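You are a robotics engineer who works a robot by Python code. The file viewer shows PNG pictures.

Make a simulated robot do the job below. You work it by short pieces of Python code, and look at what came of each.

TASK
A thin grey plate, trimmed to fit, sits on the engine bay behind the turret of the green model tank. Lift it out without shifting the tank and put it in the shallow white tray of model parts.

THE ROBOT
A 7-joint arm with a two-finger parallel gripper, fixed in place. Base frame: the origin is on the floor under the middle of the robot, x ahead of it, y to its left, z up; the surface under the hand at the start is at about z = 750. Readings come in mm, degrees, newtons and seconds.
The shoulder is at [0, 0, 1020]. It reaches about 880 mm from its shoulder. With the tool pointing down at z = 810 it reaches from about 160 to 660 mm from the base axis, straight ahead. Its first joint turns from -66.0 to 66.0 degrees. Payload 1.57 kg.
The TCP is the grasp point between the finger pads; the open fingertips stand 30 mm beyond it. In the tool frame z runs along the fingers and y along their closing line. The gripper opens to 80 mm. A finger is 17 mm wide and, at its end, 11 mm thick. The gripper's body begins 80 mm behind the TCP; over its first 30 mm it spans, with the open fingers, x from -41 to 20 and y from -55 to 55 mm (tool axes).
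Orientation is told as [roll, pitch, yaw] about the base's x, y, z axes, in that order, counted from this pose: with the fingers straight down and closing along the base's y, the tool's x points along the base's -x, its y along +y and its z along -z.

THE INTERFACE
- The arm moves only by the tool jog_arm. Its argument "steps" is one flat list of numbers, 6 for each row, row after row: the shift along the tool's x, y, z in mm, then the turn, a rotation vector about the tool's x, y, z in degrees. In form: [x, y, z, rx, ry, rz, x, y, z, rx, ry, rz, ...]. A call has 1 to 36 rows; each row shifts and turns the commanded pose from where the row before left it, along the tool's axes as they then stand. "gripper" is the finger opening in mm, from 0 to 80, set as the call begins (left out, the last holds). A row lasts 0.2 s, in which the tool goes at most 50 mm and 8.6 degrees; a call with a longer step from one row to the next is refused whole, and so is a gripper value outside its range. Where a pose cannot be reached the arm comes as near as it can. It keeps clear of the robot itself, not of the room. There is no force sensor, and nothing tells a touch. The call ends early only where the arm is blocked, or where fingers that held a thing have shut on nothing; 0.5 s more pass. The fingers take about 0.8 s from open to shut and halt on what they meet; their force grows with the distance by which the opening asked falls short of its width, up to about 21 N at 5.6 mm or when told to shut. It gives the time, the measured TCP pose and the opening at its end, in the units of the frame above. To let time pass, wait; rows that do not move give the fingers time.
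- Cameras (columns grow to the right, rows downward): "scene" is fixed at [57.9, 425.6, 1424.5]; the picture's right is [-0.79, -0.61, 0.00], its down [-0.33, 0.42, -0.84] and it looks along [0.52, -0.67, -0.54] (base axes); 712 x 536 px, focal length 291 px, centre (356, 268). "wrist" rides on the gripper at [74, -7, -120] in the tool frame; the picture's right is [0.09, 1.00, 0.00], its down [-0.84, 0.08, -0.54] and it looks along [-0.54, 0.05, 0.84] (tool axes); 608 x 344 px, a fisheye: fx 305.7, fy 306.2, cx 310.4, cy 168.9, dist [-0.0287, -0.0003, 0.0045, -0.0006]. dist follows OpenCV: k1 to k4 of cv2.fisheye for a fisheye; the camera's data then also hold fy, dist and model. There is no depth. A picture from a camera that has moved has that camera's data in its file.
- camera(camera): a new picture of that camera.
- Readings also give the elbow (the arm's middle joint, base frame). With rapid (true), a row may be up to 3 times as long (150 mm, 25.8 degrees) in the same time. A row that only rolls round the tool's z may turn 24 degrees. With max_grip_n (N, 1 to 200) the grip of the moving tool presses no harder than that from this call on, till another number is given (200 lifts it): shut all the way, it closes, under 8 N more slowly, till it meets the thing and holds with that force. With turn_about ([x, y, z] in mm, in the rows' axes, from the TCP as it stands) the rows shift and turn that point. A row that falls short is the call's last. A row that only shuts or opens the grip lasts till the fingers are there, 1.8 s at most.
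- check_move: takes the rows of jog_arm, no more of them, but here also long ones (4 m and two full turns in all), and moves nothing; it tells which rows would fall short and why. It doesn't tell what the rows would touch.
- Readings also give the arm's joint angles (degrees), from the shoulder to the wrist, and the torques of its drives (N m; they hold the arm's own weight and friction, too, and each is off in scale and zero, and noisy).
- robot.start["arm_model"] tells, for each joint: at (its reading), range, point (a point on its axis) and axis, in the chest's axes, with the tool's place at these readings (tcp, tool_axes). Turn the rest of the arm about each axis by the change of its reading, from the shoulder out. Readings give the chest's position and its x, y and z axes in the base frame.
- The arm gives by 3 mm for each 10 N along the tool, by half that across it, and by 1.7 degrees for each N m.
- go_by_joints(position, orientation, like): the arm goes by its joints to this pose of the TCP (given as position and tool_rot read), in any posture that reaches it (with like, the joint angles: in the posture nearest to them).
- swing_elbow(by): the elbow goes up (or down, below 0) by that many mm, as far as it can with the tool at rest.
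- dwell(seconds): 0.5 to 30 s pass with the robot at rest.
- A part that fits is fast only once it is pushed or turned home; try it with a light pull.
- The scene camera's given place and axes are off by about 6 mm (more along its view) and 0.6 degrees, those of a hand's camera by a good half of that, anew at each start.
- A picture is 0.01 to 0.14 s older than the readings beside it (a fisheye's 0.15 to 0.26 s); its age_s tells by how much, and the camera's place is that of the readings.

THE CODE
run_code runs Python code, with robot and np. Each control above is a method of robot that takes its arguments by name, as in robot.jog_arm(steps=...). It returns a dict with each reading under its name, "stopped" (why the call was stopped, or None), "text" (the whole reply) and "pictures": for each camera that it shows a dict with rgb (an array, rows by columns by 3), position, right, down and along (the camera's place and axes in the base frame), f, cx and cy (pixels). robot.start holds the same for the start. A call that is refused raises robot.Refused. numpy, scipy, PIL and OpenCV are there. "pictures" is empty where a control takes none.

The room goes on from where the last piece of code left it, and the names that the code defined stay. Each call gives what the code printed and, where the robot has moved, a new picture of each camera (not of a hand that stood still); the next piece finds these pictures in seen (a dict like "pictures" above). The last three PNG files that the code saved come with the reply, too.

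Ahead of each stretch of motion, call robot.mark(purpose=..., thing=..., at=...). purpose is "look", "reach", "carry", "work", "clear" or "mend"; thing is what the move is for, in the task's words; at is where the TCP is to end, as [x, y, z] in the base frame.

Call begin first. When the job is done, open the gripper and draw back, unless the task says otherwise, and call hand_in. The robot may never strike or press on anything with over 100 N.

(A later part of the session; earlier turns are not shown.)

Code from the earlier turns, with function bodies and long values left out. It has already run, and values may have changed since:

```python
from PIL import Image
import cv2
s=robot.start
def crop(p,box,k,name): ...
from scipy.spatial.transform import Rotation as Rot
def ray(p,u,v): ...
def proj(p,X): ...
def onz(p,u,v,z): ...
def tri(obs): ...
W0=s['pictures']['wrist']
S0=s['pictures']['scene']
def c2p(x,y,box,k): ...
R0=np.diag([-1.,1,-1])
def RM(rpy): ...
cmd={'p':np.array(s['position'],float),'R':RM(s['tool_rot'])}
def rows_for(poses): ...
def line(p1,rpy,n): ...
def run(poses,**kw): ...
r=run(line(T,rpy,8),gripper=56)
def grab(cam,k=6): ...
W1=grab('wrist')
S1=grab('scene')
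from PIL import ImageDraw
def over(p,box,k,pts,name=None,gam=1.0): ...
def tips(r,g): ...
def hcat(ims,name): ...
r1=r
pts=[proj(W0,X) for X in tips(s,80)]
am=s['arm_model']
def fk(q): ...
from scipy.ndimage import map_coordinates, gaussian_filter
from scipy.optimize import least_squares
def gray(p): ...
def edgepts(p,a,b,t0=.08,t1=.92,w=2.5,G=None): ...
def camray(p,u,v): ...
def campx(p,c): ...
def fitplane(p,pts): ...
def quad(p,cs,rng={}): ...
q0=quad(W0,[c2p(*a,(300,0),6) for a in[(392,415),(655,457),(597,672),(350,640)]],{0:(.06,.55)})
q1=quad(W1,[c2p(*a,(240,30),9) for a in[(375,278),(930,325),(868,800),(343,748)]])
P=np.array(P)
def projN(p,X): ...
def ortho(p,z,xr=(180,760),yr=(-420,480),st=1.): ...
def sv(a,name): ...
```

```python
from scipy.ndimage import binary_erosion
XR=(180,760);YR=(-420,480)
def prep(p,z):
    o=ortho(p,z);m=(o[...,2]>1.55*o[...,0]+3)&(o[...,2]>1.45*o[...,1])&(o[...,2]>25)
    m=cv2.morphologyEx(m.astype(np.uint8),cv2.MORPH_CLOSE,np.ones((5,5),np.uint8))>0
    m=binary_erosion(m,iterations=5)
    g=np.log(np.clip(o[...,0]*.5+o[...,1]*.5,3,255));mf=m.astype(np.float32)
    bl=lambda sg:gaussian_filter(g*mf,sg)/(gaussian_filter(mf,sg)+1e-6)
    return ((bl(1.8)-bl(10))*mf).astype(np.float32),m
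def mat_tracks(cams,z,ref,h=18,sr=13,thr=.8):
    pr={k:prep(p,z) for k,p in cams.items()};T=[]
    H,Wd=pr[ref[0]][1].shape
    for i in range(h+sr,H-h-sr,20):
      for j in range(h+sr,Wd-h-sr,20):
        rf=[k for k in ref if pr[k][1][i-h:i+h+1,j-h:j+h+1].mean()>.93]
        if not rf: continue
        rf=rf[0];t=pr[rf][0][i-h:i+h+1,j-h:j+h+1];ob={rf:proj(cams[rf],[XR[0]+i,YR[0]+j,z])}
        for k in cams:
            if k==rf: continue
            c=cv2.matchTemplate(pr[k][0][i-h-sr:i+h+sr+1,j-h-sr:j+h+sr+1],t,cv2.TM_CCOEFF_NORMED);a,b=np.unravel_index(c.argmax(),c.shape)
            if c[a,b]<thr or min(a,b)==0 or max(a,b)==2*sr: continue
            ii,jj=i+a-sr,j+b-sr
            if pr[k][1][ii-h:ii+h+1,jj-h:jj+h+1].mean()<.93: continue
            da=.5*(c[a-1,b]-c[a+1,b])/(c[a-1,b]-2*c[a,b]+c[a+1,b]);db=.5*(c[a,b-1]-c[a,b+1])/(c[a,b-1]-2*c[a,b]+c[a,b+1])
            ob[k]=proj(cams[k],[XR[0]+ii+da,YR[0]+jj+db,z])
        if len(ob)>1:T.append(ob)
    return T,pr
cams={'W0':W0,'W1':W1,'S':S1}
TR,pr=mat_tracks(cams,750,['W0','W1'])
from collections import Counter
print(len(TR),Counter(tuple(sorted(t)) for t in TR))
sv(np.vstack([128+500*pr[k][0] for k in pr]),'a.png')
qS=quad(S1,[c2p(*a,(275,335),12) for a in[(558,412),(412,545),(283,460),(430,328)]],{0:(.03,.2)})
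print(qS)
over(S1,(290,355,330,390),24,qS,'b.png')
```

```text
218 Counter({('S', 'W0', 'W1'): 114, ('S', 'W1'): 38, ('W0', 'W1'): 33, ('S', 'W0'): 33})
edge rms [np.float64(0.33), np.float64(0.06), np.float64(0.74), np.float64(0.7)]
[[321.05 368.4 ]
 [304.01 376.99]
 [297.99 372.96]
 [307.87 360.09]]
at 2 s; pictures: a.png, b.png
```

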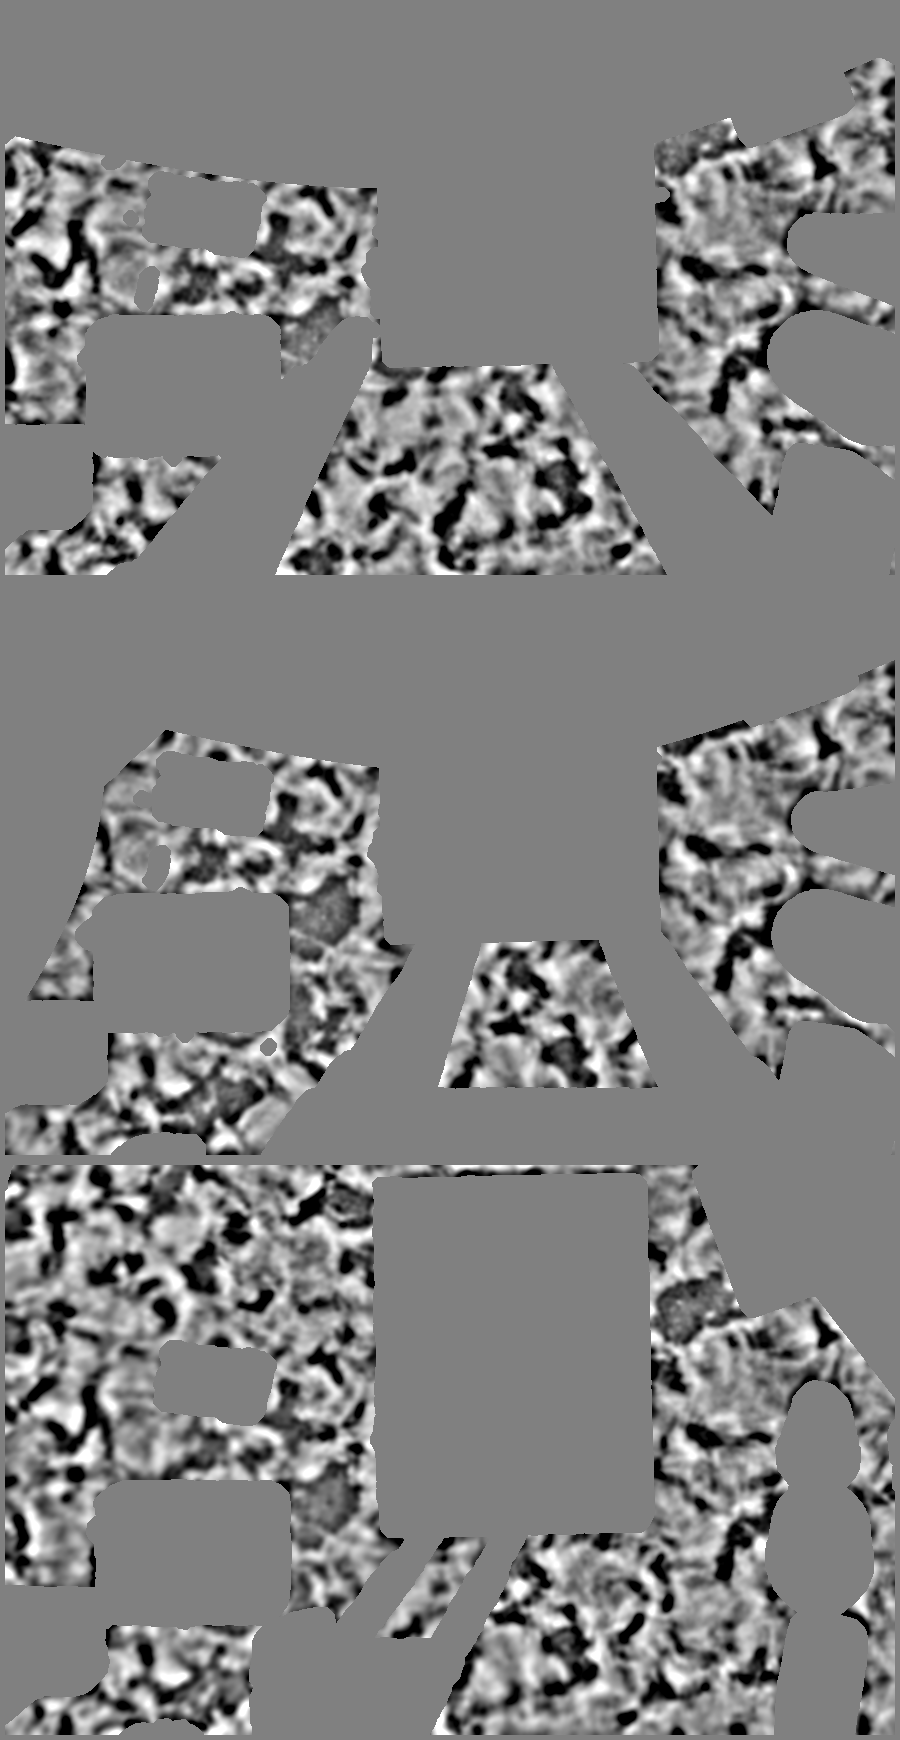

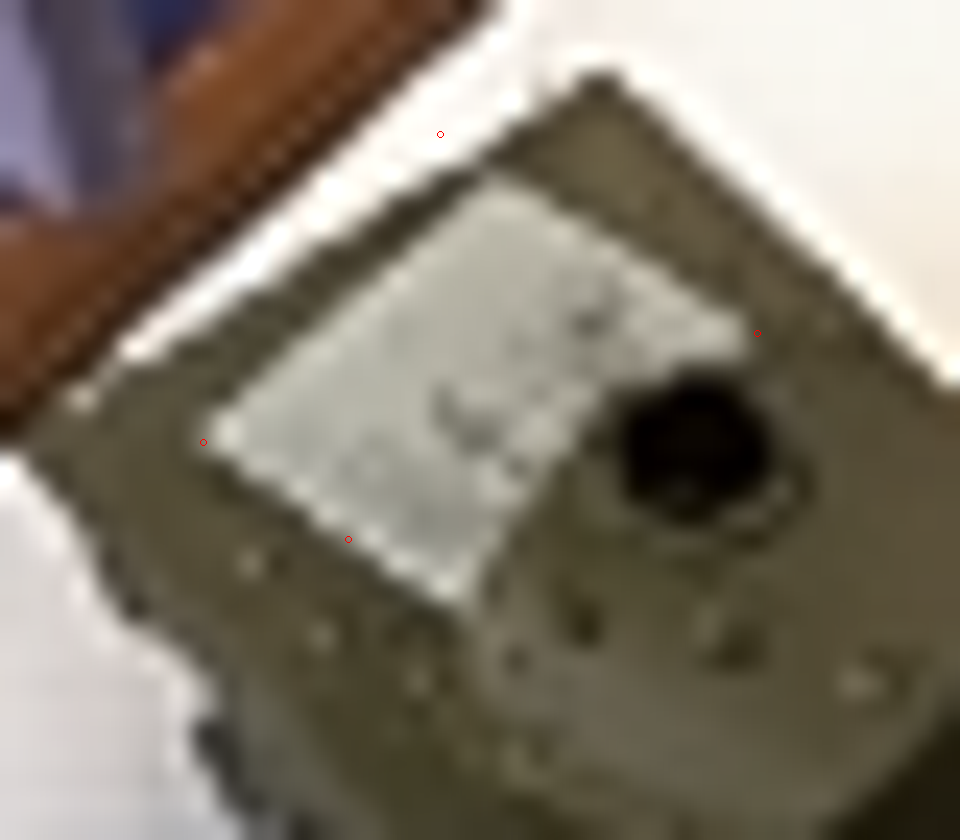

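```python
from scipy.sparse import lil_matrix
Mn=Rot.from_matrix(np.array([[0.0904,-0.8373,-0.5393],[0.9959,0.076,0.0492],[-0.0002,-0.5414,0.8407]])).as_matrix(); tn=np.array([73.7,-6.7,-120.2])
views={'W0':(W0,s),'W1':(W1,r1)}
free={f'c{i}':{'W0':q0[i],'W1':q1[i]} for i in range(4)}
free['c0']['S']=(321.04,368.46);free['c2']['S']=(297.96,372.83);free['c3']['S']=(310.0,361.67)
for nm,a,b in [('b1',(345,478),(297,413)),('b2',(318,540),(260,548)),('b3',(690,515),(1030,455)),('b4',(655,580),(972,602)),('b5',(625,640),(925,730)),('bay',(428,402),(445,243)),('cup',(597,362),(730,92))]:
    free[nm]={'W0':c2p(*a,(300,0),6),'W1':c2p(*b,(240,30),9)}
free['cup']['S']=c2p(695,447,(290,355),24)
# fingertip corners: view, camera, side, x sign, pixel
tipobs=[('W1','w',-1,1,(249.8,114.2)),('W1','w',-1,-1,(250.5,141.5)),('W1','w',1,1,(359.0,122.8)),('W1','w',1,-1,(354.3,149.5)),
('W0','w',-1,1,(229.2,112.7)),('W0','w',-1,-1,(230.3,139.5)),('W0','w',1,1,(380,125.8)),('W0','w',1,-1,(374.1,151)),
('W0','s',-1,1,c2p(500,397,(295,270),10)),('W0','s',-1,-1,c2p(452,375,(295,270),10)),('W1','s',-1,1,c2p(497,477,(265,300),10)),('W1','s',-1,-1,c2p(450,455,(265,300),10))]
def mk(p,pos,M,**kw):
    q=dict(p);q.update(position=pos,right=M[:,0],down=M[:,1],along=M[:,2],**kw);return q
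rv=lambda v:Rot.from_rotvec(v,degrees=True).as_matrix()
def BA(TR,sp=.8,sr=.15,intr=1e-3,ztsig=4,cams0=None):
    ks=list(views);fn=list(free);nG=19+6*len(ks)
    base={}
    for k in ks:
        p,rr=views[k];pf,ef=fk(rr['joint angles']);Rc=np.array([p['right'],p['down'],p['along']]).T@Mn.T;pc=p['position']-Rc@tn
        base[k]=(.45*pf+.35*pc+.2*np.array(rr['position']),Rot.from_matrix([RM(ef),Rc]).mean().as_matrix())
    MS=np.array([S1['right'],S1['down'],S1['along']]).T
    def build(x):
        tm=tn+Mn@x[0:3];Mm=Mn@rv(x[3:6]);cs={'S':mk(S1,S1['position']+MS@x[6:9],MS@rv(x[9:12]),f=291*(1+x[18]/100))};tl={}
        for i,k in enumerate(ks):
            d=x[19+6*i:25+6*i];P=base[k][0]+d[:3];R=rv(d[3:])@base[k][1];tl[k]=(P,R)
            cs[k]=mk(views[k][0],P+R@tm,R@Mm,f=305.7*(1+x[15]/100),fy=306.2*(1+x[15]/100),cx=310.4+x[16],cy=168.9+x[17])
        return cs,tl,(tm,Mm)
    c0=cams0 or build(np.zeros(nG))[0]
    X0=np.array([np.mean([onz(c0[k],*t[k],750)[:2] for k in t],0) for t in TR]);F0=np.array([tri([(c0[k],*free[f][k]) for k in free[f]])[0] for f in fn])
    idx={k:[i for i,t in enumerate(TR) if k in t] for k in ks+['S']};ob={k:np.array([TR[i][k] for i in idx[k]]).reshape(-1,2) for k in idx}
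    sig=np.array([2,2,3.5,.3,.3,.3,4,4,8,.5,.5,.5,ztsig,3,.5,intr,intr*3,intr*3,intr]+[sp,sp,sp,sr,sr,sr]*len(ks))
    def res(x,parts=False):
        cs,tl,_=build(x);Xm=np.c_[X0+x[nG:nG+2*len(TR)].reshape(-1,2),np.full(len(TR),750+x[12])];F=F0+x[nG+2*len(TR):].reshape(-1,3)
        a={k:(projN(cs[k],Xm[idx[k]])-ob[k]) for k in idx}
        b=[(proj(cs[k],F[i])-free[f][k])/(.2 if f in('c0','c1','c2','c3') and k!='S' else .45) for i,f in enumerate(fn) for k in free[f]]
        c=[(proj(cs[k if w=='w' else 'S'],tl[k][0]+tl[k][1]@np.array([sx*(8.5+x[14]),sy*(views[k][1]['finger_gap']+x[13])/2,30]))-uv) for k,w,sy,sx,uv in tipobs]
        if parts:return a,b,c,F
        A=np.concatenate([v.ravel() for v in a.values()])/.3;A=np.sign(A)*np.sqrt(2*(np.sqrt(1+A*A)-1))
        return np.r_[A,np.ravel(b),np.ravel(c)/.5,x[:nG]/sig]
    o=least_squares(res,np.zeros(nG+2*len(TR)+3*len(fn)),method='lm',max_nfev=20000,xtol=1e-6,ftol=1e-6,diff_step=None);x=o.x
    a,b,c,F=res(x,True);cs,tl,mt=build(x)
    print('mount',x[:6],'scene',x[6:12],'zt',x[12],'gap,hw',x[13:15],'intr',x[15:19])
    for i,k in enumerate(ks):print(k,x[19+6*i:25+6*i],'tcp',tl[k][0])
    print('rms',{k:round(float(np.sqrt(np.mean(v**2))),2) for k,v in a.items()},'free',np.sqrt(np.mean(np.square(b))).round(2),'tips',np.sqrt(np.mean(np.square(c))).round(2),'cost',round(o.cost,1))
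    return cs,tl,mt,dict(zip(fn,F)),x
import time
for intr in(1e-3,1.):
    t=time.time();cs,tl,mt,F,x=BA(TR,intr=intr);print(F,time.time()-t)
```

```text
mount [ 3.84  0.88 -3.19 -0.21 -0.03 -0.09] scene [  3.5   -0.92 -18.06   0.16   0.21  -0.29] zt -1.3012389196866612 gap,hw [ 4.1  -0.08] intr [ 0.  0. -0. -0.]
W0 [ 0.36  2.17 -1.22  0.1   0.09  0.02] tcp [428.1   41.76 971.93]
W1 [-0.17 -2.19  1.14 -0.16 -0.13 -0.03] tcp [456.58 116.44 900.63]
rms {'W0': 0.08, 'W1': 0.08, 'S': 0.08} free 0.35 tips 0.79 cost 87.1
{'c0': array([417.74,  96.44, 813.02]), 'c1': array([418.33, 141.18, 813.31]), 'c2': array([459.35, 140.93, 808.47]), 'c3': array([459.52,  96.17, 807.11]), 'b1': array([430.17,  91.08, 810.4 ]), 'b2': array([441.98,  88.54, 808.39]), 'b3': array([428.22, 150.88, 809.74]), 'b4': array([441.51, 148.  , 807.41]), 'b5': array([453.35, 145.49, 806.31]), 'bay': array([415.18, 102.1 , 812.58]), 'cup': array([400.84, 122.3 , 832.93])} 3.328709125518799
mount [ 4.03  0.88 -3.87 -0.2   0.06 -0.09] scene [  3.06  -0.64 -16.13   0.17   0.23  -0.29] zt -1.4689378172295033 gap,hw [ 4.2  -0.06] intr [ 0.24  0.8  -0.14 -0.17]
W0 [ 0.31  2.16 -1.12  0.12  0.1   0.03] tcp [428.05  41.75 972.03]
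W1 [-0.14 -2.18  1.07 -0.16 -0.14 -0.03] tcp [456.61 116.45 900.55]
rms {'W0': 0.08, 'W1': 0.08, 'S': 0.08} free 0.37 tips 0.78 cost 85.5
{'c0': array([417.76,  96.38, 813.01]), 'c1': array([418.38, 141.14, 813.21]), 'c2': array([459.41, 140.87, 808.42]), 'c3': array([459.56,  96.11, 807.1 ]), 'b1': array([430.2 ,  91.02, 810.38]), 'b2': array([442.02,  88.48, 808.37]), 'b3': array([428.29, 150.85, 809.62]), 'b4': array([441.58, 147.96, 807.28]), 'b5': array([453.44, 145.46, 806.18]), 'bay': array([415.21, 102.04, 812.54]), 'cup': array([400.85, 122.26, 833.  ])} 3.693081855773926
at 2 s; pictures: none, as the robot has not moved
```

```python
def plate(F,tl,k):
    c=np.array([F[f'c{i}'] for i in range(4)]);C=c.mean(0);ex=(c[2]+c[3]-c[0]-c[1])/2;ey=(c[1]+c[2]-c[0]-c[3])/2
    L,Wd=np.linalg.norm(ex),np.linalg.norm(ey);ex/=L;nz=np.cross(ex,ey);nz/=np.linalg.norm(nz);Rp=np.c_[ex,np.cross(nz,ex),nz]
    P,R=tl[k];print('plate',C,'size',round(L,2),round(Wd,2),'rpy',Rot.from_matrix(Rp).as_euler('xyz',degrees=True),'in tool',R.T@(C-P),'tool rpy',Rot.from_matrix(R@R0).as_euler('xyz',degrees=True))
    print({f:(Rp.T@(F[f]-C)).round(1).tolist() for f in F});return C,Rp
for sp,sr in[(1.5,.3),(3,.4)]:
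    cs,tl,mt,F,x=BA(TR,sp=sp,sr=sr);C,Rp=plate(F,tl,'W1')
```

```text
mount [ 3.59  0.79 -1.52 -0.18  0.04 -0.08] scene [ 2.27  1.06 -7.37  0.16  0.21 -0.28] zt 1.9053059913771295 gap,hw [ 3.41 -0.16] intr [ 0.  0. -0.  0.]
W0 [ 0.75  2.76 -1.84  0.03  0.06 -0.01] tcp [428.48  42.35 971.31]
W1 [-0.31 -2.8   1.56 -0.23 -0.18 -0.04] tcp [456.44 115.83 901.04]
rms {'W0': 0.08, 'W1': 0.08, 'S': 0.08} free 0.35 tips 0.78 cost 76.7
plate [438.51 117.99 812.82] size 41.1 44.05 rpy [ 1.05  7.43 -0.35] in tool [ 5.21  2.33 89.87] tool rpy [-0.1   8.17  0.03]
{'c0': [-20.7, -22.0, 0.2], 'c1': [-20.4, 22.0, -0.2], 'c2': [20.2, 22.0, 0.2], 'c3': [20.9, -22.0, -0.2], 'b1': [-8.2, -27.2, -0.6], 'b2': [3.6, -29.7, -1.1], 'b3': [-10.4, 31.6, -2.6], 'b4': [2.9, 28.8, -3.2], 'b5': [14.6, 26.4, -2.7], 'bay': [-23.2, -16.5, -0.6], 'cup': [-39.9, 3.7, 17.0]}
mount [ 3.45  0.77 -0.83 -0.16  0.08 -0.07] scene [ 1.54  2.   -2.34  0.17  0.21 -0.28] zt 3.066099739001489 gap,hw [ 3.14 -0.19] intr [0. 0. 0. 0.]
W0 [ 1.26  2.96 -2.41 -0.01  0.03 -0.03] tcp [428.99  42.55 970.75]
W1 [-0.03 -3.12  1.45 -0.26 -0.2  -0.05] tcp [456.71 115.51 900.94]
rms {'W0': 0.08, 'W1': 0.08, 'S': 0.08} free 0.35 tips 0.77 cost 72.4
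plate [438.74 117.62 813.61] size 40.81 43.74 rpy [ 1.06  7.44 -0.35] in tool [ 5.42  2.34 88.99] tool rpy [-0.14  8.14  0.02]
{'c0': [-20.5, -21.9, 0.2], 'c1': [-20.3, 21.9, -0.2], 'c2': [20.1, 21.9, 0.2], 'c3': [20.7, -21.9, -0.2], 'b1': [-8.1, -27.0, -0.6], 'b2': [3.6, -29.5, -1.0], 'b3': [-10.3, 31.4, -2.6], 'b4': [2.9, 28.6, -3.1], 'b5': [14.5, 26.2, -2.7], 'bay': [-23.0, -16.4, -0.6], 'cup': [-39.6, 3.6, 16.8]}
at 2 s; pictures: none, as the robot has not moved
```

```python
def aim(k,Pt,rpy_t):
    P,R=tl[k];Rn=RM(rpy_t)@R.T@cmd['R']
    return cmd['p']+(Pt-P),Rot.from_matrix(Rn@R0).as_euler('xyz',degrees=True)
rt=[1.15,7.5,-0.35];n=-RM(rt)[:,2]
T,e=aim('W1',C+n*(30+13),rt);print(T,e)
robot.mark(purpose='reach',thing='thin grey plate',at=list(C+n*29))
r2=run(line(T,e,6),gripper=52)
time.sleep(.4)
W2=grab('wrist');S2=grab('scene')
crop(W2,(225,45,385,175),8,'w.png');crop(S2,(275,325,345,395),14,'s.png')
```

```text
[445.68 117.22 855.25] [ 1.29  7.86 -0.36]
t: 3.6
position: [444.7, 119.9, 856.6]
tool_rot: [1.2, 7.9, -0.5]
finger_gap: 51.7
joint angles: [-13.6, 34.9, 16.6, 84.9, 3.9, 51.1, 11.4]
joint torques: [0.02, -11.98, -8.14, -4.02, 0.01, 0.34, 0.04]
elbow: [260.8, 63.6, 1265.9]
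joints allow a turn about the tool's z of: [160.0, -180.0]
chest position: [-1.6, 0.0, 1019.3]
chest axes: [[1.0, 0.0, 0.0], [0.0, 1.0, 0.0], [0.0, 0.0, 1.0]]
cmd [445.68 117.22 855.25]
at 4 s; pictures: scene, wrist, w.png, s.png
```

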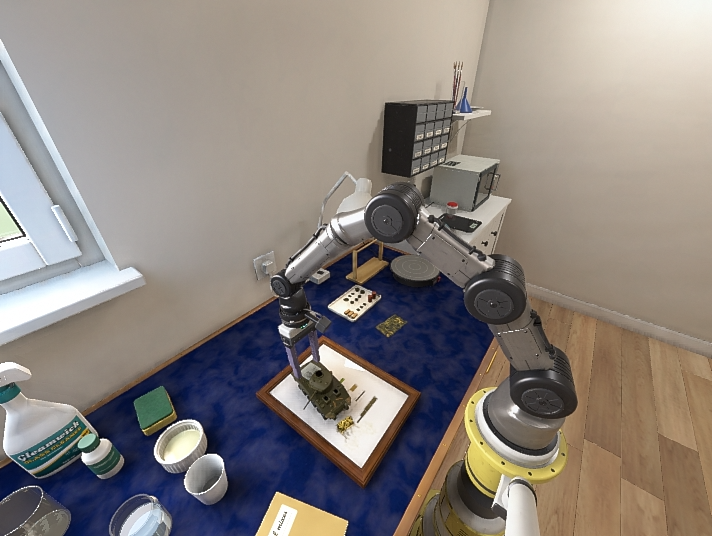

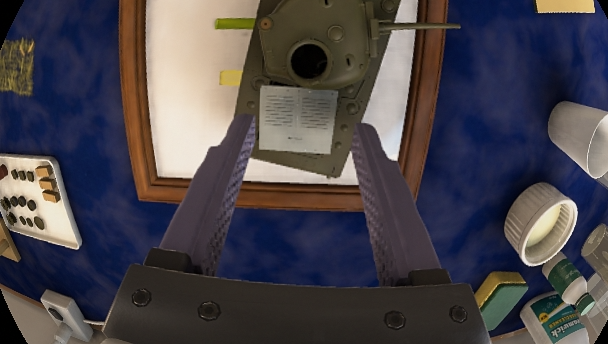

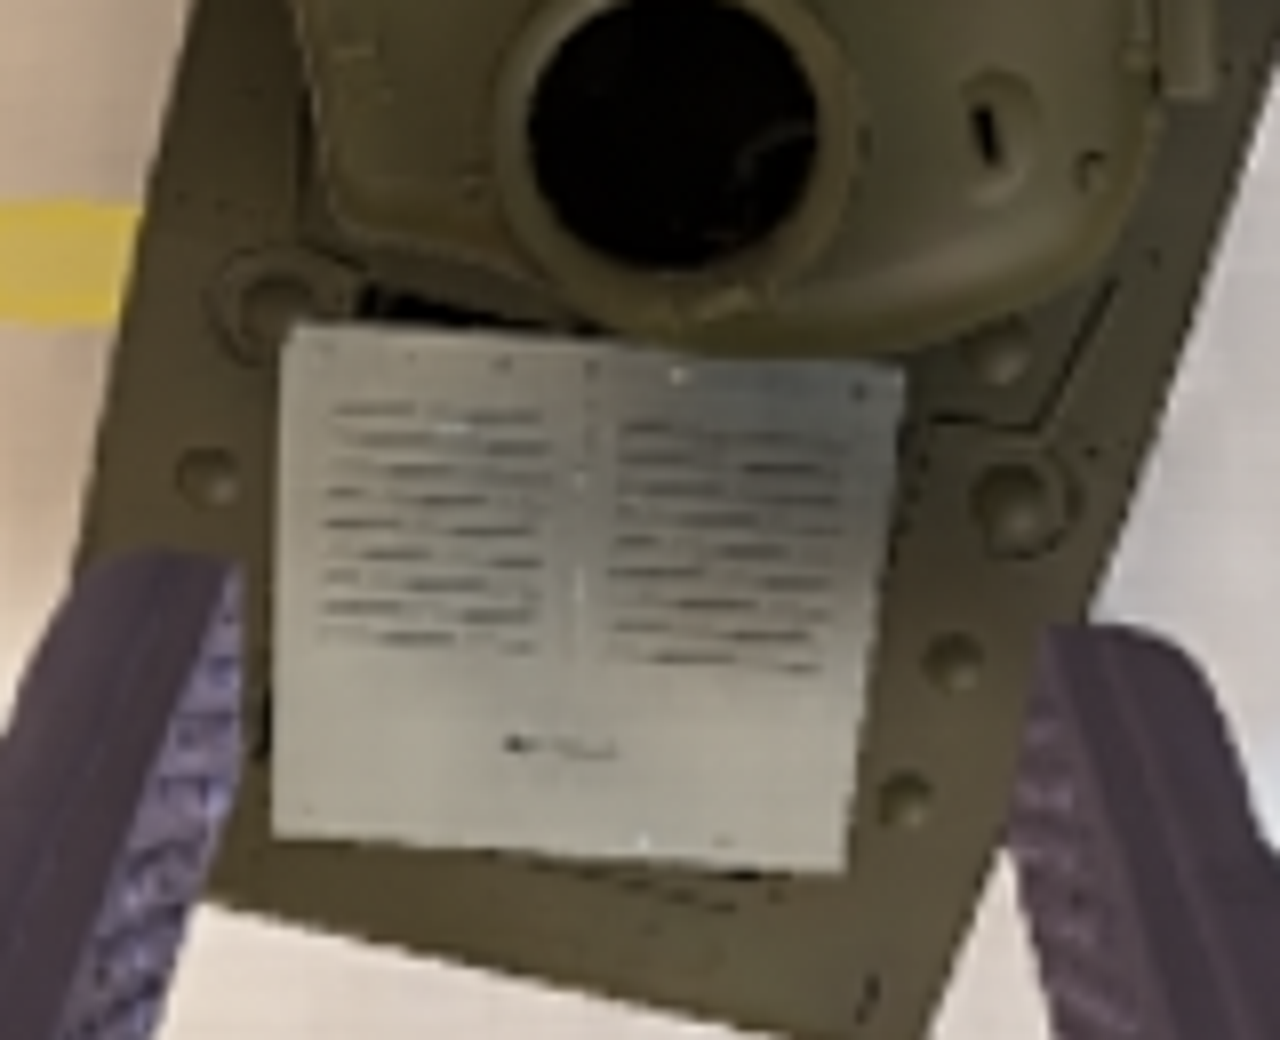

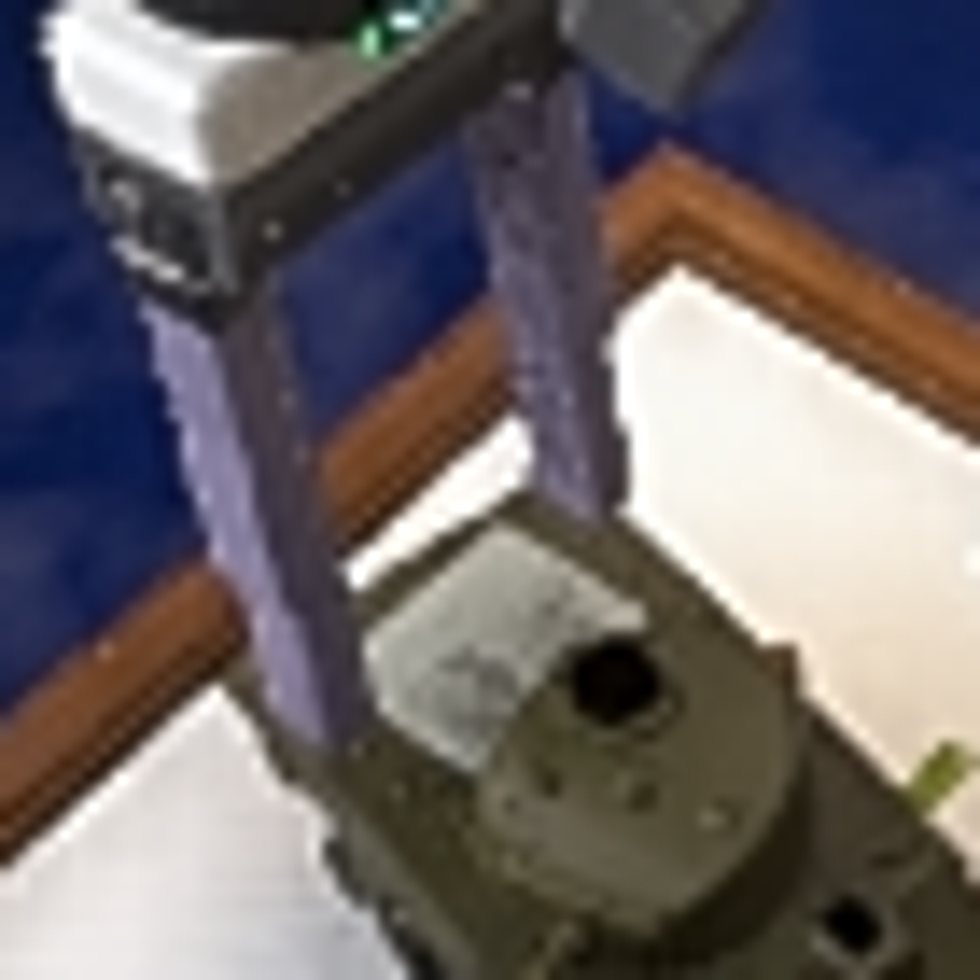

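```python
b2=(225,45)
q2=quad(W2,[c2p(*a,b2,8) for a in[(284,322),(905,368),(843,873),(270,833)]],{0:(.04,.5)})
print(q2)
for i in range(4): free[f'c{i}']['W2']=q2[i]
for nm,a in[('b1',(208,478)),('b3',(1010,502)),('b4',(953,661)),('b5',(906,801)),('bay',(363,282)),('cup',(673,130))]: free[nm]['W2']=c2p(*a,b2,8)
views['W2']=(W2,r2)
tipobs+=[('W2','w',-1,1,c2p(240,560,b2,8)),('W2','w',-1,-1,c2p(243,778,b2,8)),('W2','w',1,1,c2p(1043,624,b2,8)),('W2','w',1,-1,c2p(1006,840,b2,8)),
('W2','s',-1,1,c2p(598,530,(275,325),14)),('W2','s',-1,-1,c2p(535,492,(275,325),14))]
P2=np.array([445.,121,856.]);R2=RM([1.1,7.6,-.4])
cams=dict(cs);cams['W2']=mk(W2,P2+R2@mt[0],R2@mt[1])
TR,pr=mat_tracks(cams,753,['W0','W1']);print(Counter(k for t in TR for k in t))
for sp,sr in[(1.5,.3),(3,.4)]:
    cs,tl,mt,F,x=BA(TR,sp=sp,sr=sr);C,Rp=plate(F,tl,'W2')
def tipc(k,g=None):
    P,R=tl[k];g=views[k][1]['finger_gap']+x[13]
    return [P+R@np.array([xx,sg*g/2,z]) for sg in(-1,1) for xx in(-8.4,8.4) for z in (30,0,-30,-60)]
pts=[proj(cs['W2'],X) for X in tipc('W2')]
over(W2,(190,70,410,290),6,pts+list(q2),'a.png',gam=.6)
hcat([over(S2,(280,325,330,385),14,[proj(cs['S'],X) for X in tipc('W2')+list(F.values())],gam=.7),over(S0,(300,275,350,335),14,[proj(cs['S'],X) for X in tipc('W0')],gam=.7)],'b.png')
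```

```text
edge rms [np.float64(0.17), np.float64(0.26), np.float64(0.25), np.float64(0.05)]
[[259.85  84.61]
 [338.08  90.44]
 [329.53 153.9 ]
 [258.39 148.77]]
Counter({'S': 230, 'W0': 224, 'W1': 203, 'W2': 168})
mount [ 3.54  0.59 -0.37 -0.19  0.04 -0.06] scene [ 2.12  1.17 -5.19  0.15  0.22 -0.29] zt 2.107327615962518 gap,hw [ 2.84 -0.17] intr [0. 0. 0. 0.]
W0 [ 0.53  2.34 -1.54  0.05  0.05 -0.  ] tcp [428.27  41.93 971.61]
W1 [-0.5  -3.37  2.18 -0.21 -0.2  -0.02] tcp [456.25 115.26 901.66]
W2 [ 0.35  1.03 -0.89  0.01  0.02 -0.02] tcp [445.4  121.18 854.65]
rms {'W0': 0.09, 'W1': 0.13, 'W2': 0.1, 'S': 0.08} free 0.43 tips 0.66 cost 114.9
plate [438.57 117.44 812.84] size 40.97 43.93 rpy [ 1.02  7.09 -0.42] in tool [ 0.97 -4.67 42.26] tool rpy [ 1.21  7.94 -0.33]
{'c0': [-20.5, -22.0, 0.3], 'c1': [-20.4, 22.0, -0.3], 'c2': [20.2, 22.0, 0.3], 'c3': [20.8, -22.0, -0.3], 'b1': [-8.1, -27.2, -0.5], 'b2': [3.6, -29.6, -1.1], 'b3': [-10.6, 31.1, -1.9], 'b4': [2.8, 28.6, -2.9], 'b5': [14.6, 26.4, -2.4], 'bay': [-23.2, -16.5, -0.6], 'cup': [-39.7, 3.6, 17.2]}
mount [ 3.44  0.59  0.07 -0.17  0.07 -0.05] scene [ 1.56  1.86 -2.02  0.15  0.22 -0.29] zt 2.7415312763488693 gap,hw [ 2.68 -0.2 ] intr [0. 0. 0. 0.]
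W0 [ 0.88  2.53 -1.99  0.02  0.03 -0.02] tcp [428.61  42.13 971.16]
W1 [-0.3  -3.51  2.02 -0.24 -0.22 -0.03] tcp [456.45 115.12 901.51]
W2 [ 0.61  0.88 -0.84 -0.02 -0.   -0.03] tcp [445.66 121.03 854.7 ]
rms {'W0': 0.09, 'W1': 0.13, 'W2': 0.1, 'S': 0.08} free 0.43 tips 0.66 cost 110.0
plate [438.75 117.28 813.23] size 40.79 43.74 rpy [ 1.03  7.1  -0.42] in tool [ 1.11 -4.65 41.93] tool rpy [ 1.18  7.92 -0.35]
{'c0': [-20.4, -21.9, 0.3], 'c1': [-20.3, 21.9, -0.3], 'c2': [20.1, 21.9, 0.3], 'c3': [20.7, -21.9, -0.3], 'b1': [-8.1, -27.0, -0.5], 'b2': [3.6, -29.5, -1.0], 'b3': [-10.6, 30.9, -1.9], 'b4': [2.8, 28.5, -2.8], 'b5': [14.5, 26.3, -2.4], 'bay': [-23.1, -16.4, -0.6], 'cup': [-39.5, 3.6, 17.1]}
at 4 s; pictures: a.png, b.png
```

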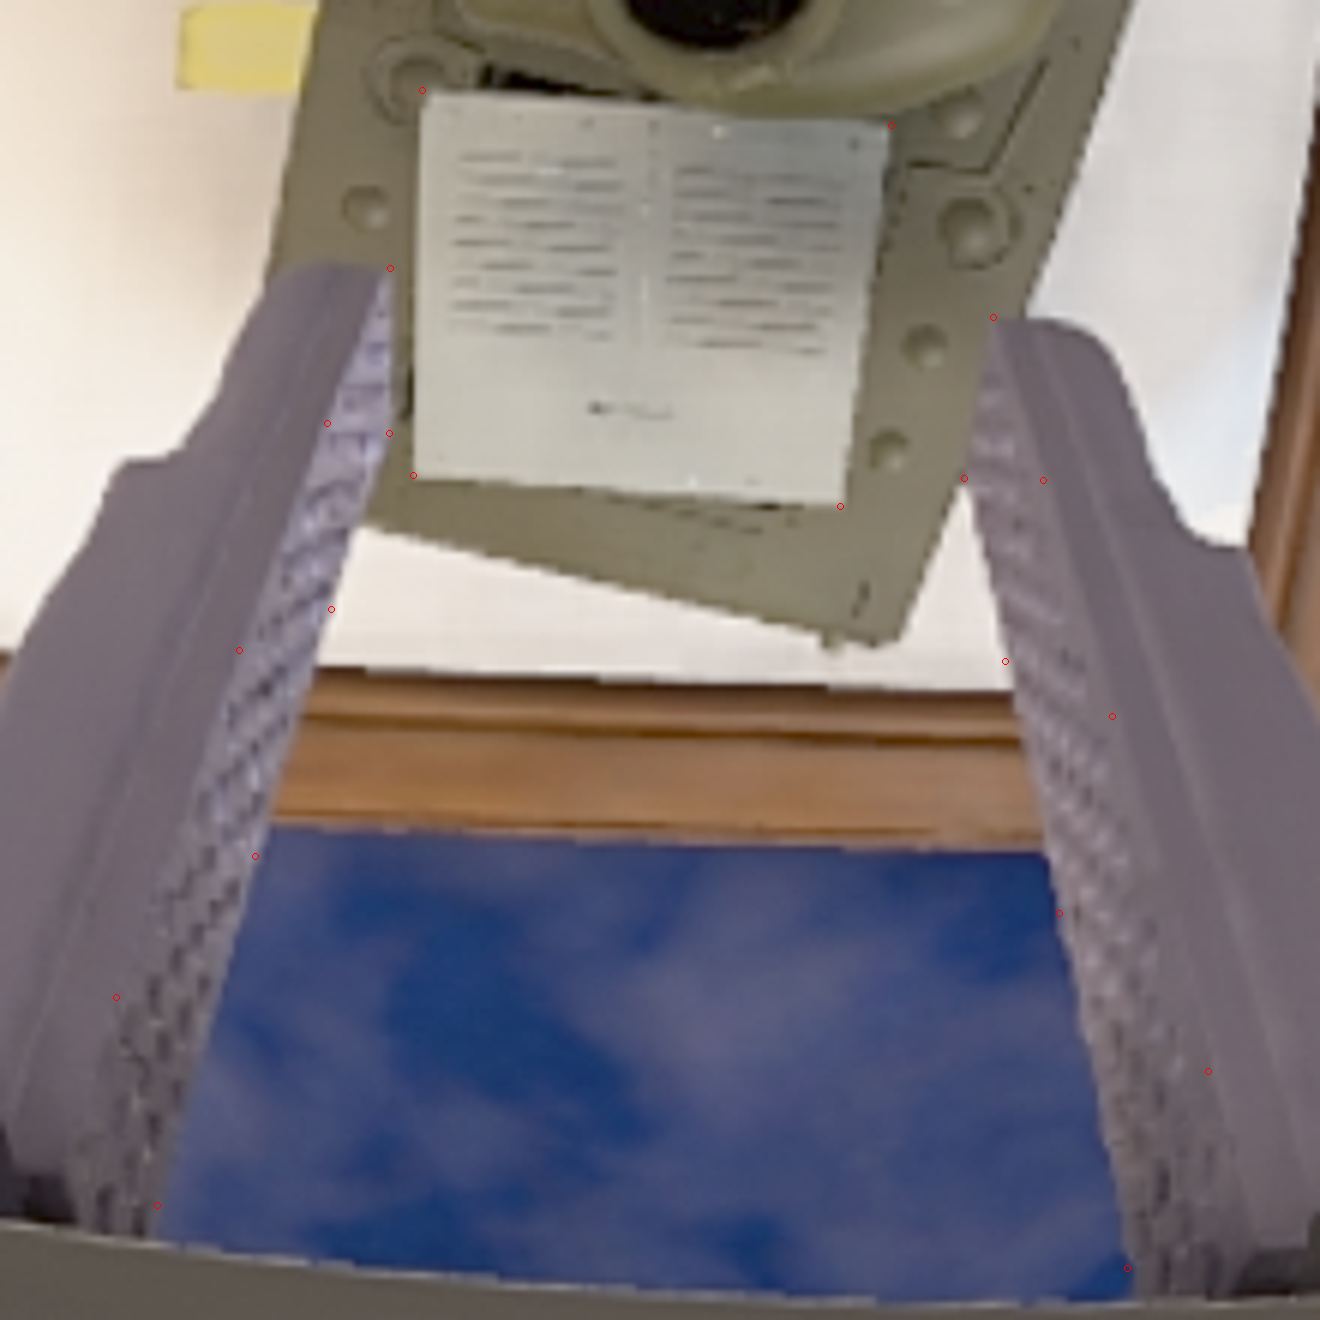

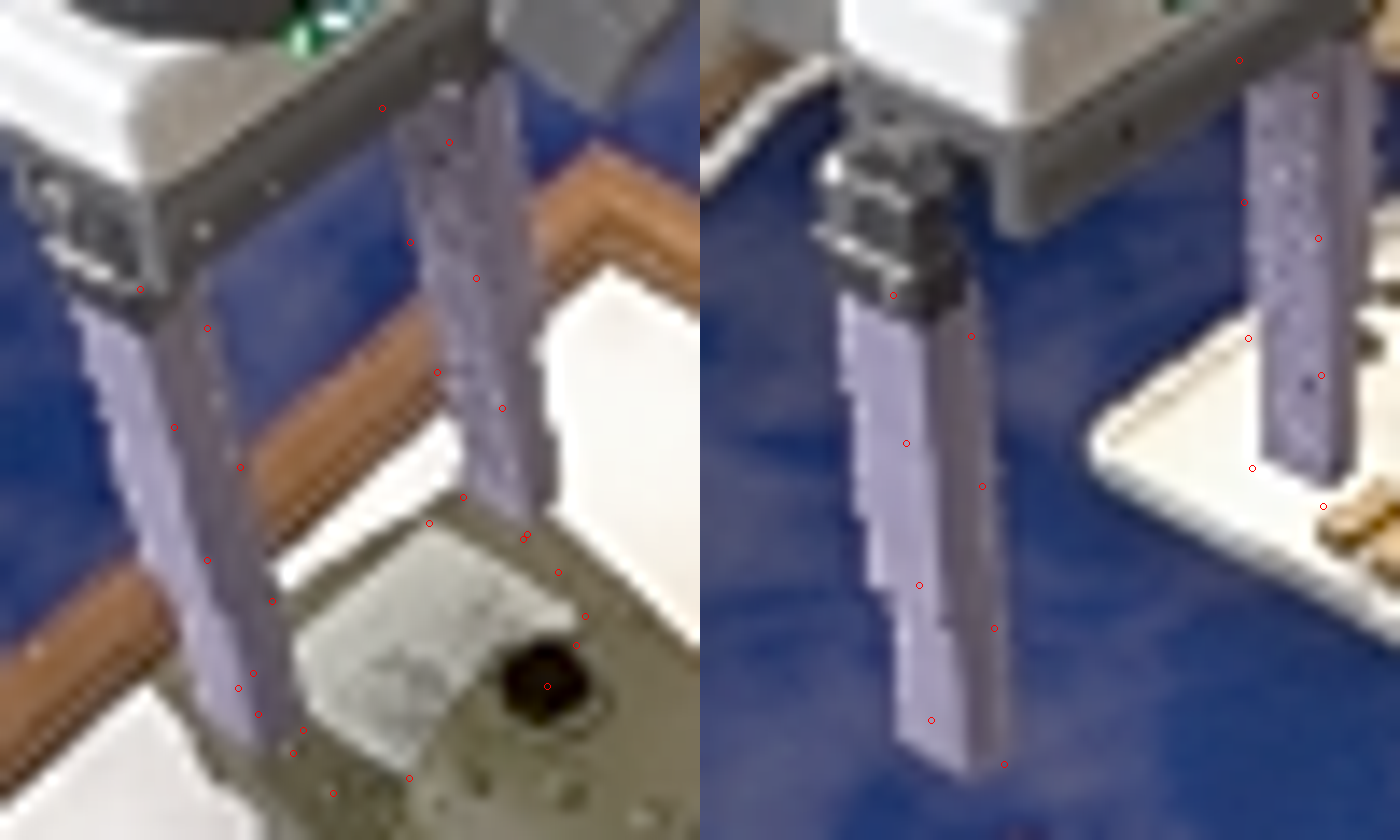

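```python
import inspect
time.sleep(.6)
rr=robot.camera(camera='wrist');print(rr['text'])
W2b=grab('wrist');print(quad(W2b,q2,{0:(.04,.5)})-q2)
print(fk(r2['joint angles']))
def BA(TR,sp=.7,sr=.12,intr=1e-3,ztsig=4,loose=('W1',)):
    ks=list(views);fn=list(free);nG=19+6*len(ks)
    base={}
    for k in ks:
        p,rr=views[k];pf,ef=fk(rr['joint angles']);Rc=np.array([p['right'],p['down'],p['along']]).T@Mn.T;pc=p['position']-Rc@tn
        base[k]=(.45*pf+.35*pc+.2*np.array(rr['position']),Rot.from_matrix([RM(ef),Rc]).mean().as_matrix())
    MS=np.array([S1['right'],S1['down'],S1['along']]).T
    def build(x):
        tm=tn+Mn@x[0:3];Mm=Mn@rv(x[3:6]);cs={'S':mk(S1,S1['position']+MS@x[6:9],MS@rv(x[9:12]),f=291*(1+x[18]/100))};tl={}
        for i,k in enumerate(ks):
            d=x[19+6*i:25+6*i];P=base[k][0]+d[:3];R=rv(d[3:])@base[k][1];tl[k]=(P,R)
            cs[k]=mk(views[k][0],P+R@tm,R@Mm,f=305.7*(1+x[15]/100),fy=306.2*(1+x[15]/100),cx=310.4+x[16],cy=168.9+x[17])
        return cs,tl,(tm,Mm)
    c0=build(np.zeros(nG))[0]
    X0=np.array([np.mean([onz(c0[k],*t[k],750)[:2] for k in t],0) for t in TR]);F0=np.array([tri([(c0[k],*free[f][k]) for k in free[f]])[0] for f in fn])
    idx={k:[i for i,t in enumerate(TR) if k in t] for k in ks+['S']};idx={k:v for k,v in idx.items() if v};ob={k:np.array([TR[i][k] for i in idx[k]]).reshape(-1,2) for k in idx}
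    sig=np.array([2,2,3.5,.3,.3,.3,4,4,8,.5,.5,.5,ztsig,3,.5,intr,intr*3,intr*3,intr]+sum([[10,10,10,1,1,1] if k in loose else [sp,sp,sp,sr,sr,sr] for k in ks],[]))
    def res(x,parts=False):
        cs,tl,_=build(x);Xm=np.c_[X0+x[nG:nG+2*len(TR)].reshape(-1,2),np.full(len(TR),750+x[12])];F=F0+x[nG+2*len(TR):].reshape(-1,3)
        a={k:(projN(cs[k],Xm[idx[k]])-ob[k]) for k in idx}
        b=[(proj(cs[k],F[i])-free[f][k])/(.2 if f in('c0','c1','c2','c3') and k!='S' else .45) for i,f in enumerate(fn) for k in free[f]]
        c=[(proj(cs[k if w=='w' else 'S'],tl[k][0]+tl[k][1]@np.array([sx*(8.5+x[14]),sy*(views[k][1]['finger_gap']+x[13])/2,30]))-uv) for k,w,sy,sx,uv in tipobs]
        if parts:return a,b,c,F
        A=np.concatenate([v.ravel() for v in a.values()])/.3;A=np.sign(A)*np.sqrt(2*(np.sqrt(1+A*A)-1))
        return np.r_[A,np.ravel(b),np.ravel(c)/.5,x[:nG]/sig]
    o=least_squares(res,np.zeros(nG+2*len(TR)+3*len(fn)),method='lm',max_nfev=20000,xtol=1e-6,ftol=1e-6);x=o.x
    a,b,c,F=res(x,True);cs,tl,mt=build(x)
    print('mount',x[:6],'scene',x[6:12],'zt',x[12],'gap,hw',x[13:15],'intr',x[15:19])
    for i,k in enumerate(ks):print(k,x[19+6*i:25+6*i],'tcp',tl[k][0])
    print('rms',{k:round(float(np.sqrt(np.mean(v**2))),2) for k,v in a.items()},'free',np.sqrt(np.mean(np.square(b))).round(2),'tips',np.round(c,1).tolist(),'cost',round(o.cost,1))
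    return cs,tl,mt,dict(zip(fn,F)),x
views['P1']=(W1,r1)
tipobs=[(('P1' if (k=='W1' and w=='s') else k),w,a,b,uv) for k,w,a,b,uv in tipobs]
TR,pr=mat_tracks({k:cs[k] for k in('W0','W1','W2','S')},750+x[12],['W0','W1'])
cs,tl,mt,F,x=BA(TR);C,Rp=plate(F,tl,'W2')
# rectified views of the deck
def rect(p,h,ext=48,st=.15):
    a=np.arange(-ext,ext,st);U,V=np.meshgrid(a,a,indexing='ij');X=C+U[...,None]*Rp[:,0]+V[...,None]*Rp[:,1]+h*Rp[:,2];uv=projN(p,X).astype(np.float32)
    return cv2.remap(p.get('f32',p['rgb']).astype(np.float32),uv[...,0],uv[...,1],cv2.INTER_CUBIC)
g=lambda a:255*(np.clip(a,0,255)/255)**.7
sv(g(np.vstack([np.hstack([rect(cs['W0'],0),rect(cs['W1'],0)]),np.hstack([rect(cs['W2'],0),rect(cs['S'],0)])])),'a.png')
```

```text
taken
edge rms [np.float64(0.17), np.float64(0.26), np.float64(0.25), np.float64(0.06)]
[[ 0.   -0.  ]
 [ 0.    0.01]
 [-0.   -0.  ]
 [-0.    0.  ]]
(array([444.96, 119.64, 854.8 ]), array([ 1.16,  7.94, -0.36]))
mount [ 3.37  0.45  1.62 -0.16  0.09 -0.04] scene [ 2.93  0.48 -8.2   0.17  0.21 -0.3 ] zt -0.6006432296465517 gap,hw [ 2.11 -0.27] intr [ 0.  0. -0.  0.]
W0 [0.06 0.33 0.16 0.01 0.01 0.  ] tcp [427.79  39.92 973.31]
W1 [-0.39 -4.83  3.55 -0.25 -0.24 -0.01] tcp [456.35 113.8  903.04]
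W2 [ 0.36 -0.41  0.11 -0.03 -0.03 -0.01] tcp [445.41 119.74 855.65]
P1 [-0.3   0.11 -0.28  0.01  0.   -0.  ] tcp [456.44 118.74 899.2 ]
rms {'W0': 0.08, 'W1': 0.13, 'W2': 0.08, 'S': 0.07} free 0.43 tips [[0.8, -0.0], [0.1, -0.2], [-0.1, 0.2], [-0.2, 0.0], [-0.2, 0.3], [-0.4, 0.4], [0.1, -0.5], [0.3, 0.3], [-0.2, 0.8], [-0.3, 0.4], [-0.2, -0.2], [-0.0, -0.3], [0.1, -0.1], [-0.5, -0.2], [0.0, 0.1], [-0.0, -0.3], [0.0, -0.3], [0.1, -0.2]] cost 74.3
plate [439.62 116.08 810.62] size 41.3 44.27 rpy [ 1.05  7.12 -0.39] in tool [-0.47 -4.62 45.31] tool rpy [ 1.18  7.89 -0.33]
{'c0': [-20.7, -22.1, 0.3], 'c1': [-20.6, 22.1, -0.3], 'c2': [20.3, 22.2, 0.3], 'c3': [21.0, -22.2, -0.3], 'b1': [-8.2, -27.4, -0.5], 'b2': [3.6, -29.8, -1.0], 'b3': [-10.7, 31.3, -1.9], 'b4': [2.8, 28.9, -2.9], 'b5': [14.7, 26.6, -2.4], 'bay': [-23.4, -16.6, -0.6], 'cup': [-40.0, 3.7, 17.2]}
at 4 s; pictures: a.png
```

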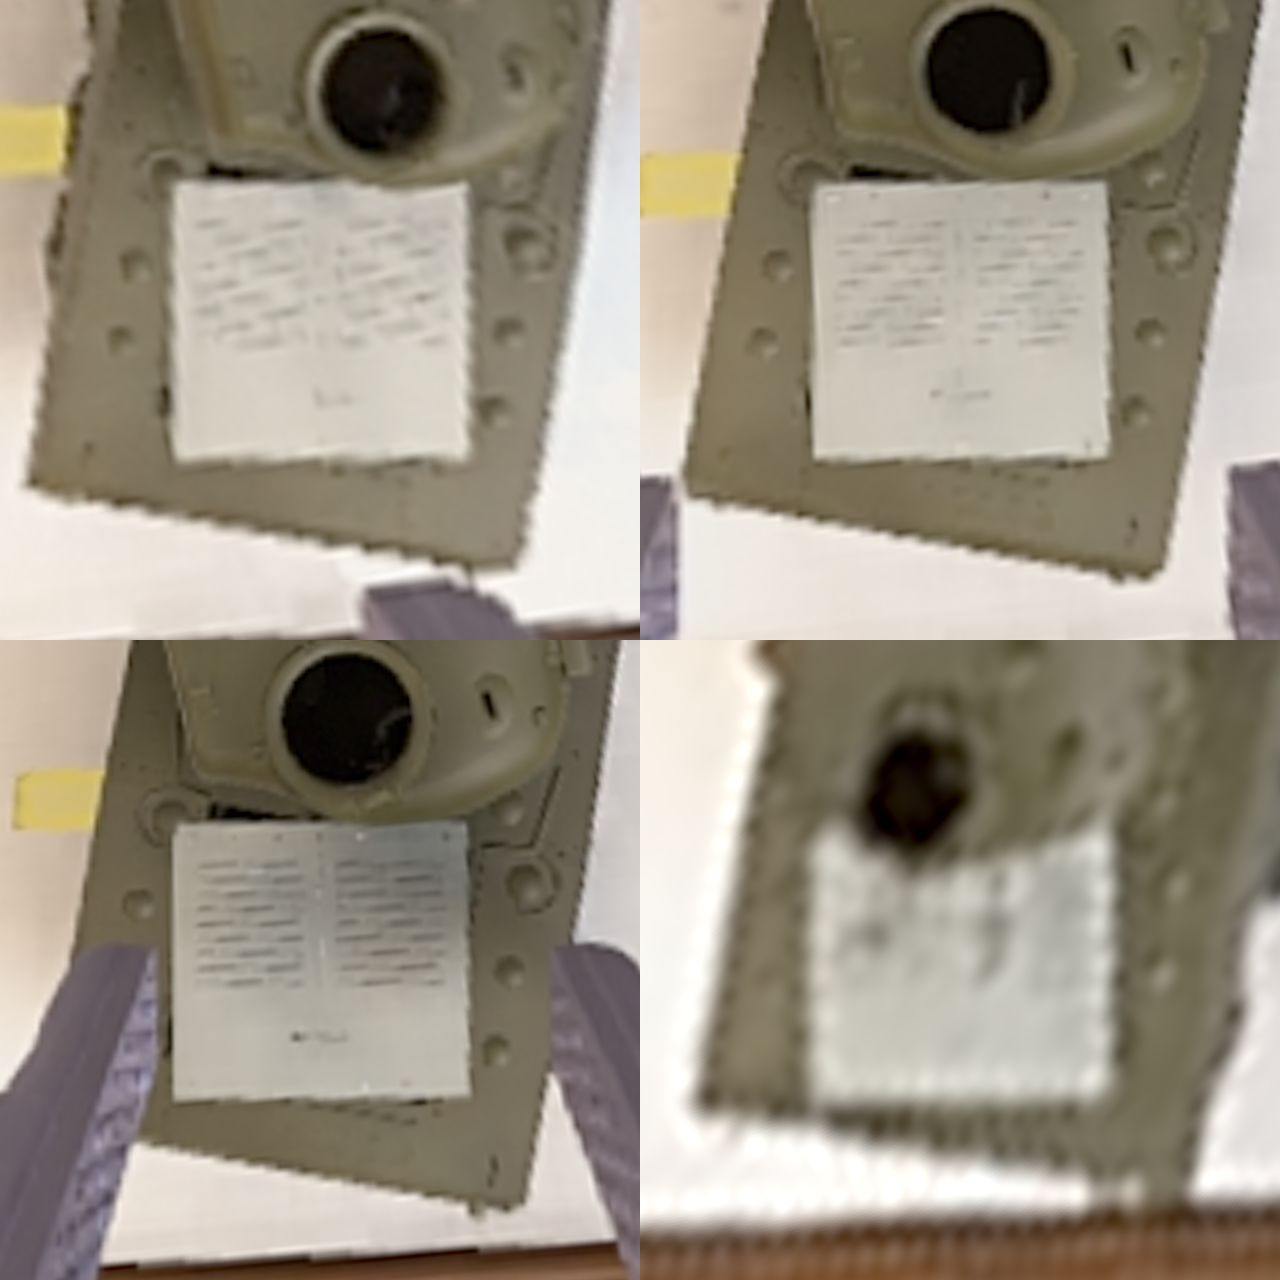

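```python
def rel(d,n,rot=(0,0,0),lead=1.0):
    p0,Ra=cmd['p'],cmd['R'];out=[]
    for i in range(1,n+1):
        a=.5-.5*np.cos(np.pi*i/n);b=.5-.5*np.cos(np.pi*min(1,i/n/lead))
        out.append((p0+Ra@np.array([d[0]*b,d[1]*b,d[2]*a]),rv(np.array(rot)*b)@Ra))
    return out
robot.mark(purpose='reach',thing='thin grey plate',at=list(C+Rp[:,2]*29))
r3=run(rel((-.7,-4.7,16.4),6,rot=(.25,0,0),lead=.67))
time.sleep(.5)
W3=grab('wrist');S3=grab('scene');print(fk(r3['joint angles']))
crop(W3,(225,55,385,185),8,'w.png');crop(S3,(275,325,345,395),14,'s.png')
```

```text
t: 5.0
position: [443.9, 115.0, 839.6]
tool_rot: [1.8, 7.8, -0.4]
finger_gap: 51.7
joint angles: [-12.8, 35.5, 17.8, 85.5, 4.7, 48.5, 9.8]
joint torques: [0.0, -10.74, -7.54, -3.89, 0.01, 0.35, 0.17]
elbow: [267.1, 60.4, 1259.3]
joints allow a turn about the tool's z of: [160.0, -180.0]
chest position: [-1.6, 0.0, 1019.3]
chest axes: [[1.0, 0.0, 0.0], [0.0, 1.0, 0.0], [0.0, 0.0, 1.0]]
cmd [444.09 112.9  838.81]
(array([443.38, 114.6 , 839.44]), array([ 1.81,  7.81, -0.21]))
at 5 s; pictures: scene, wrist, w.png, s.png
```

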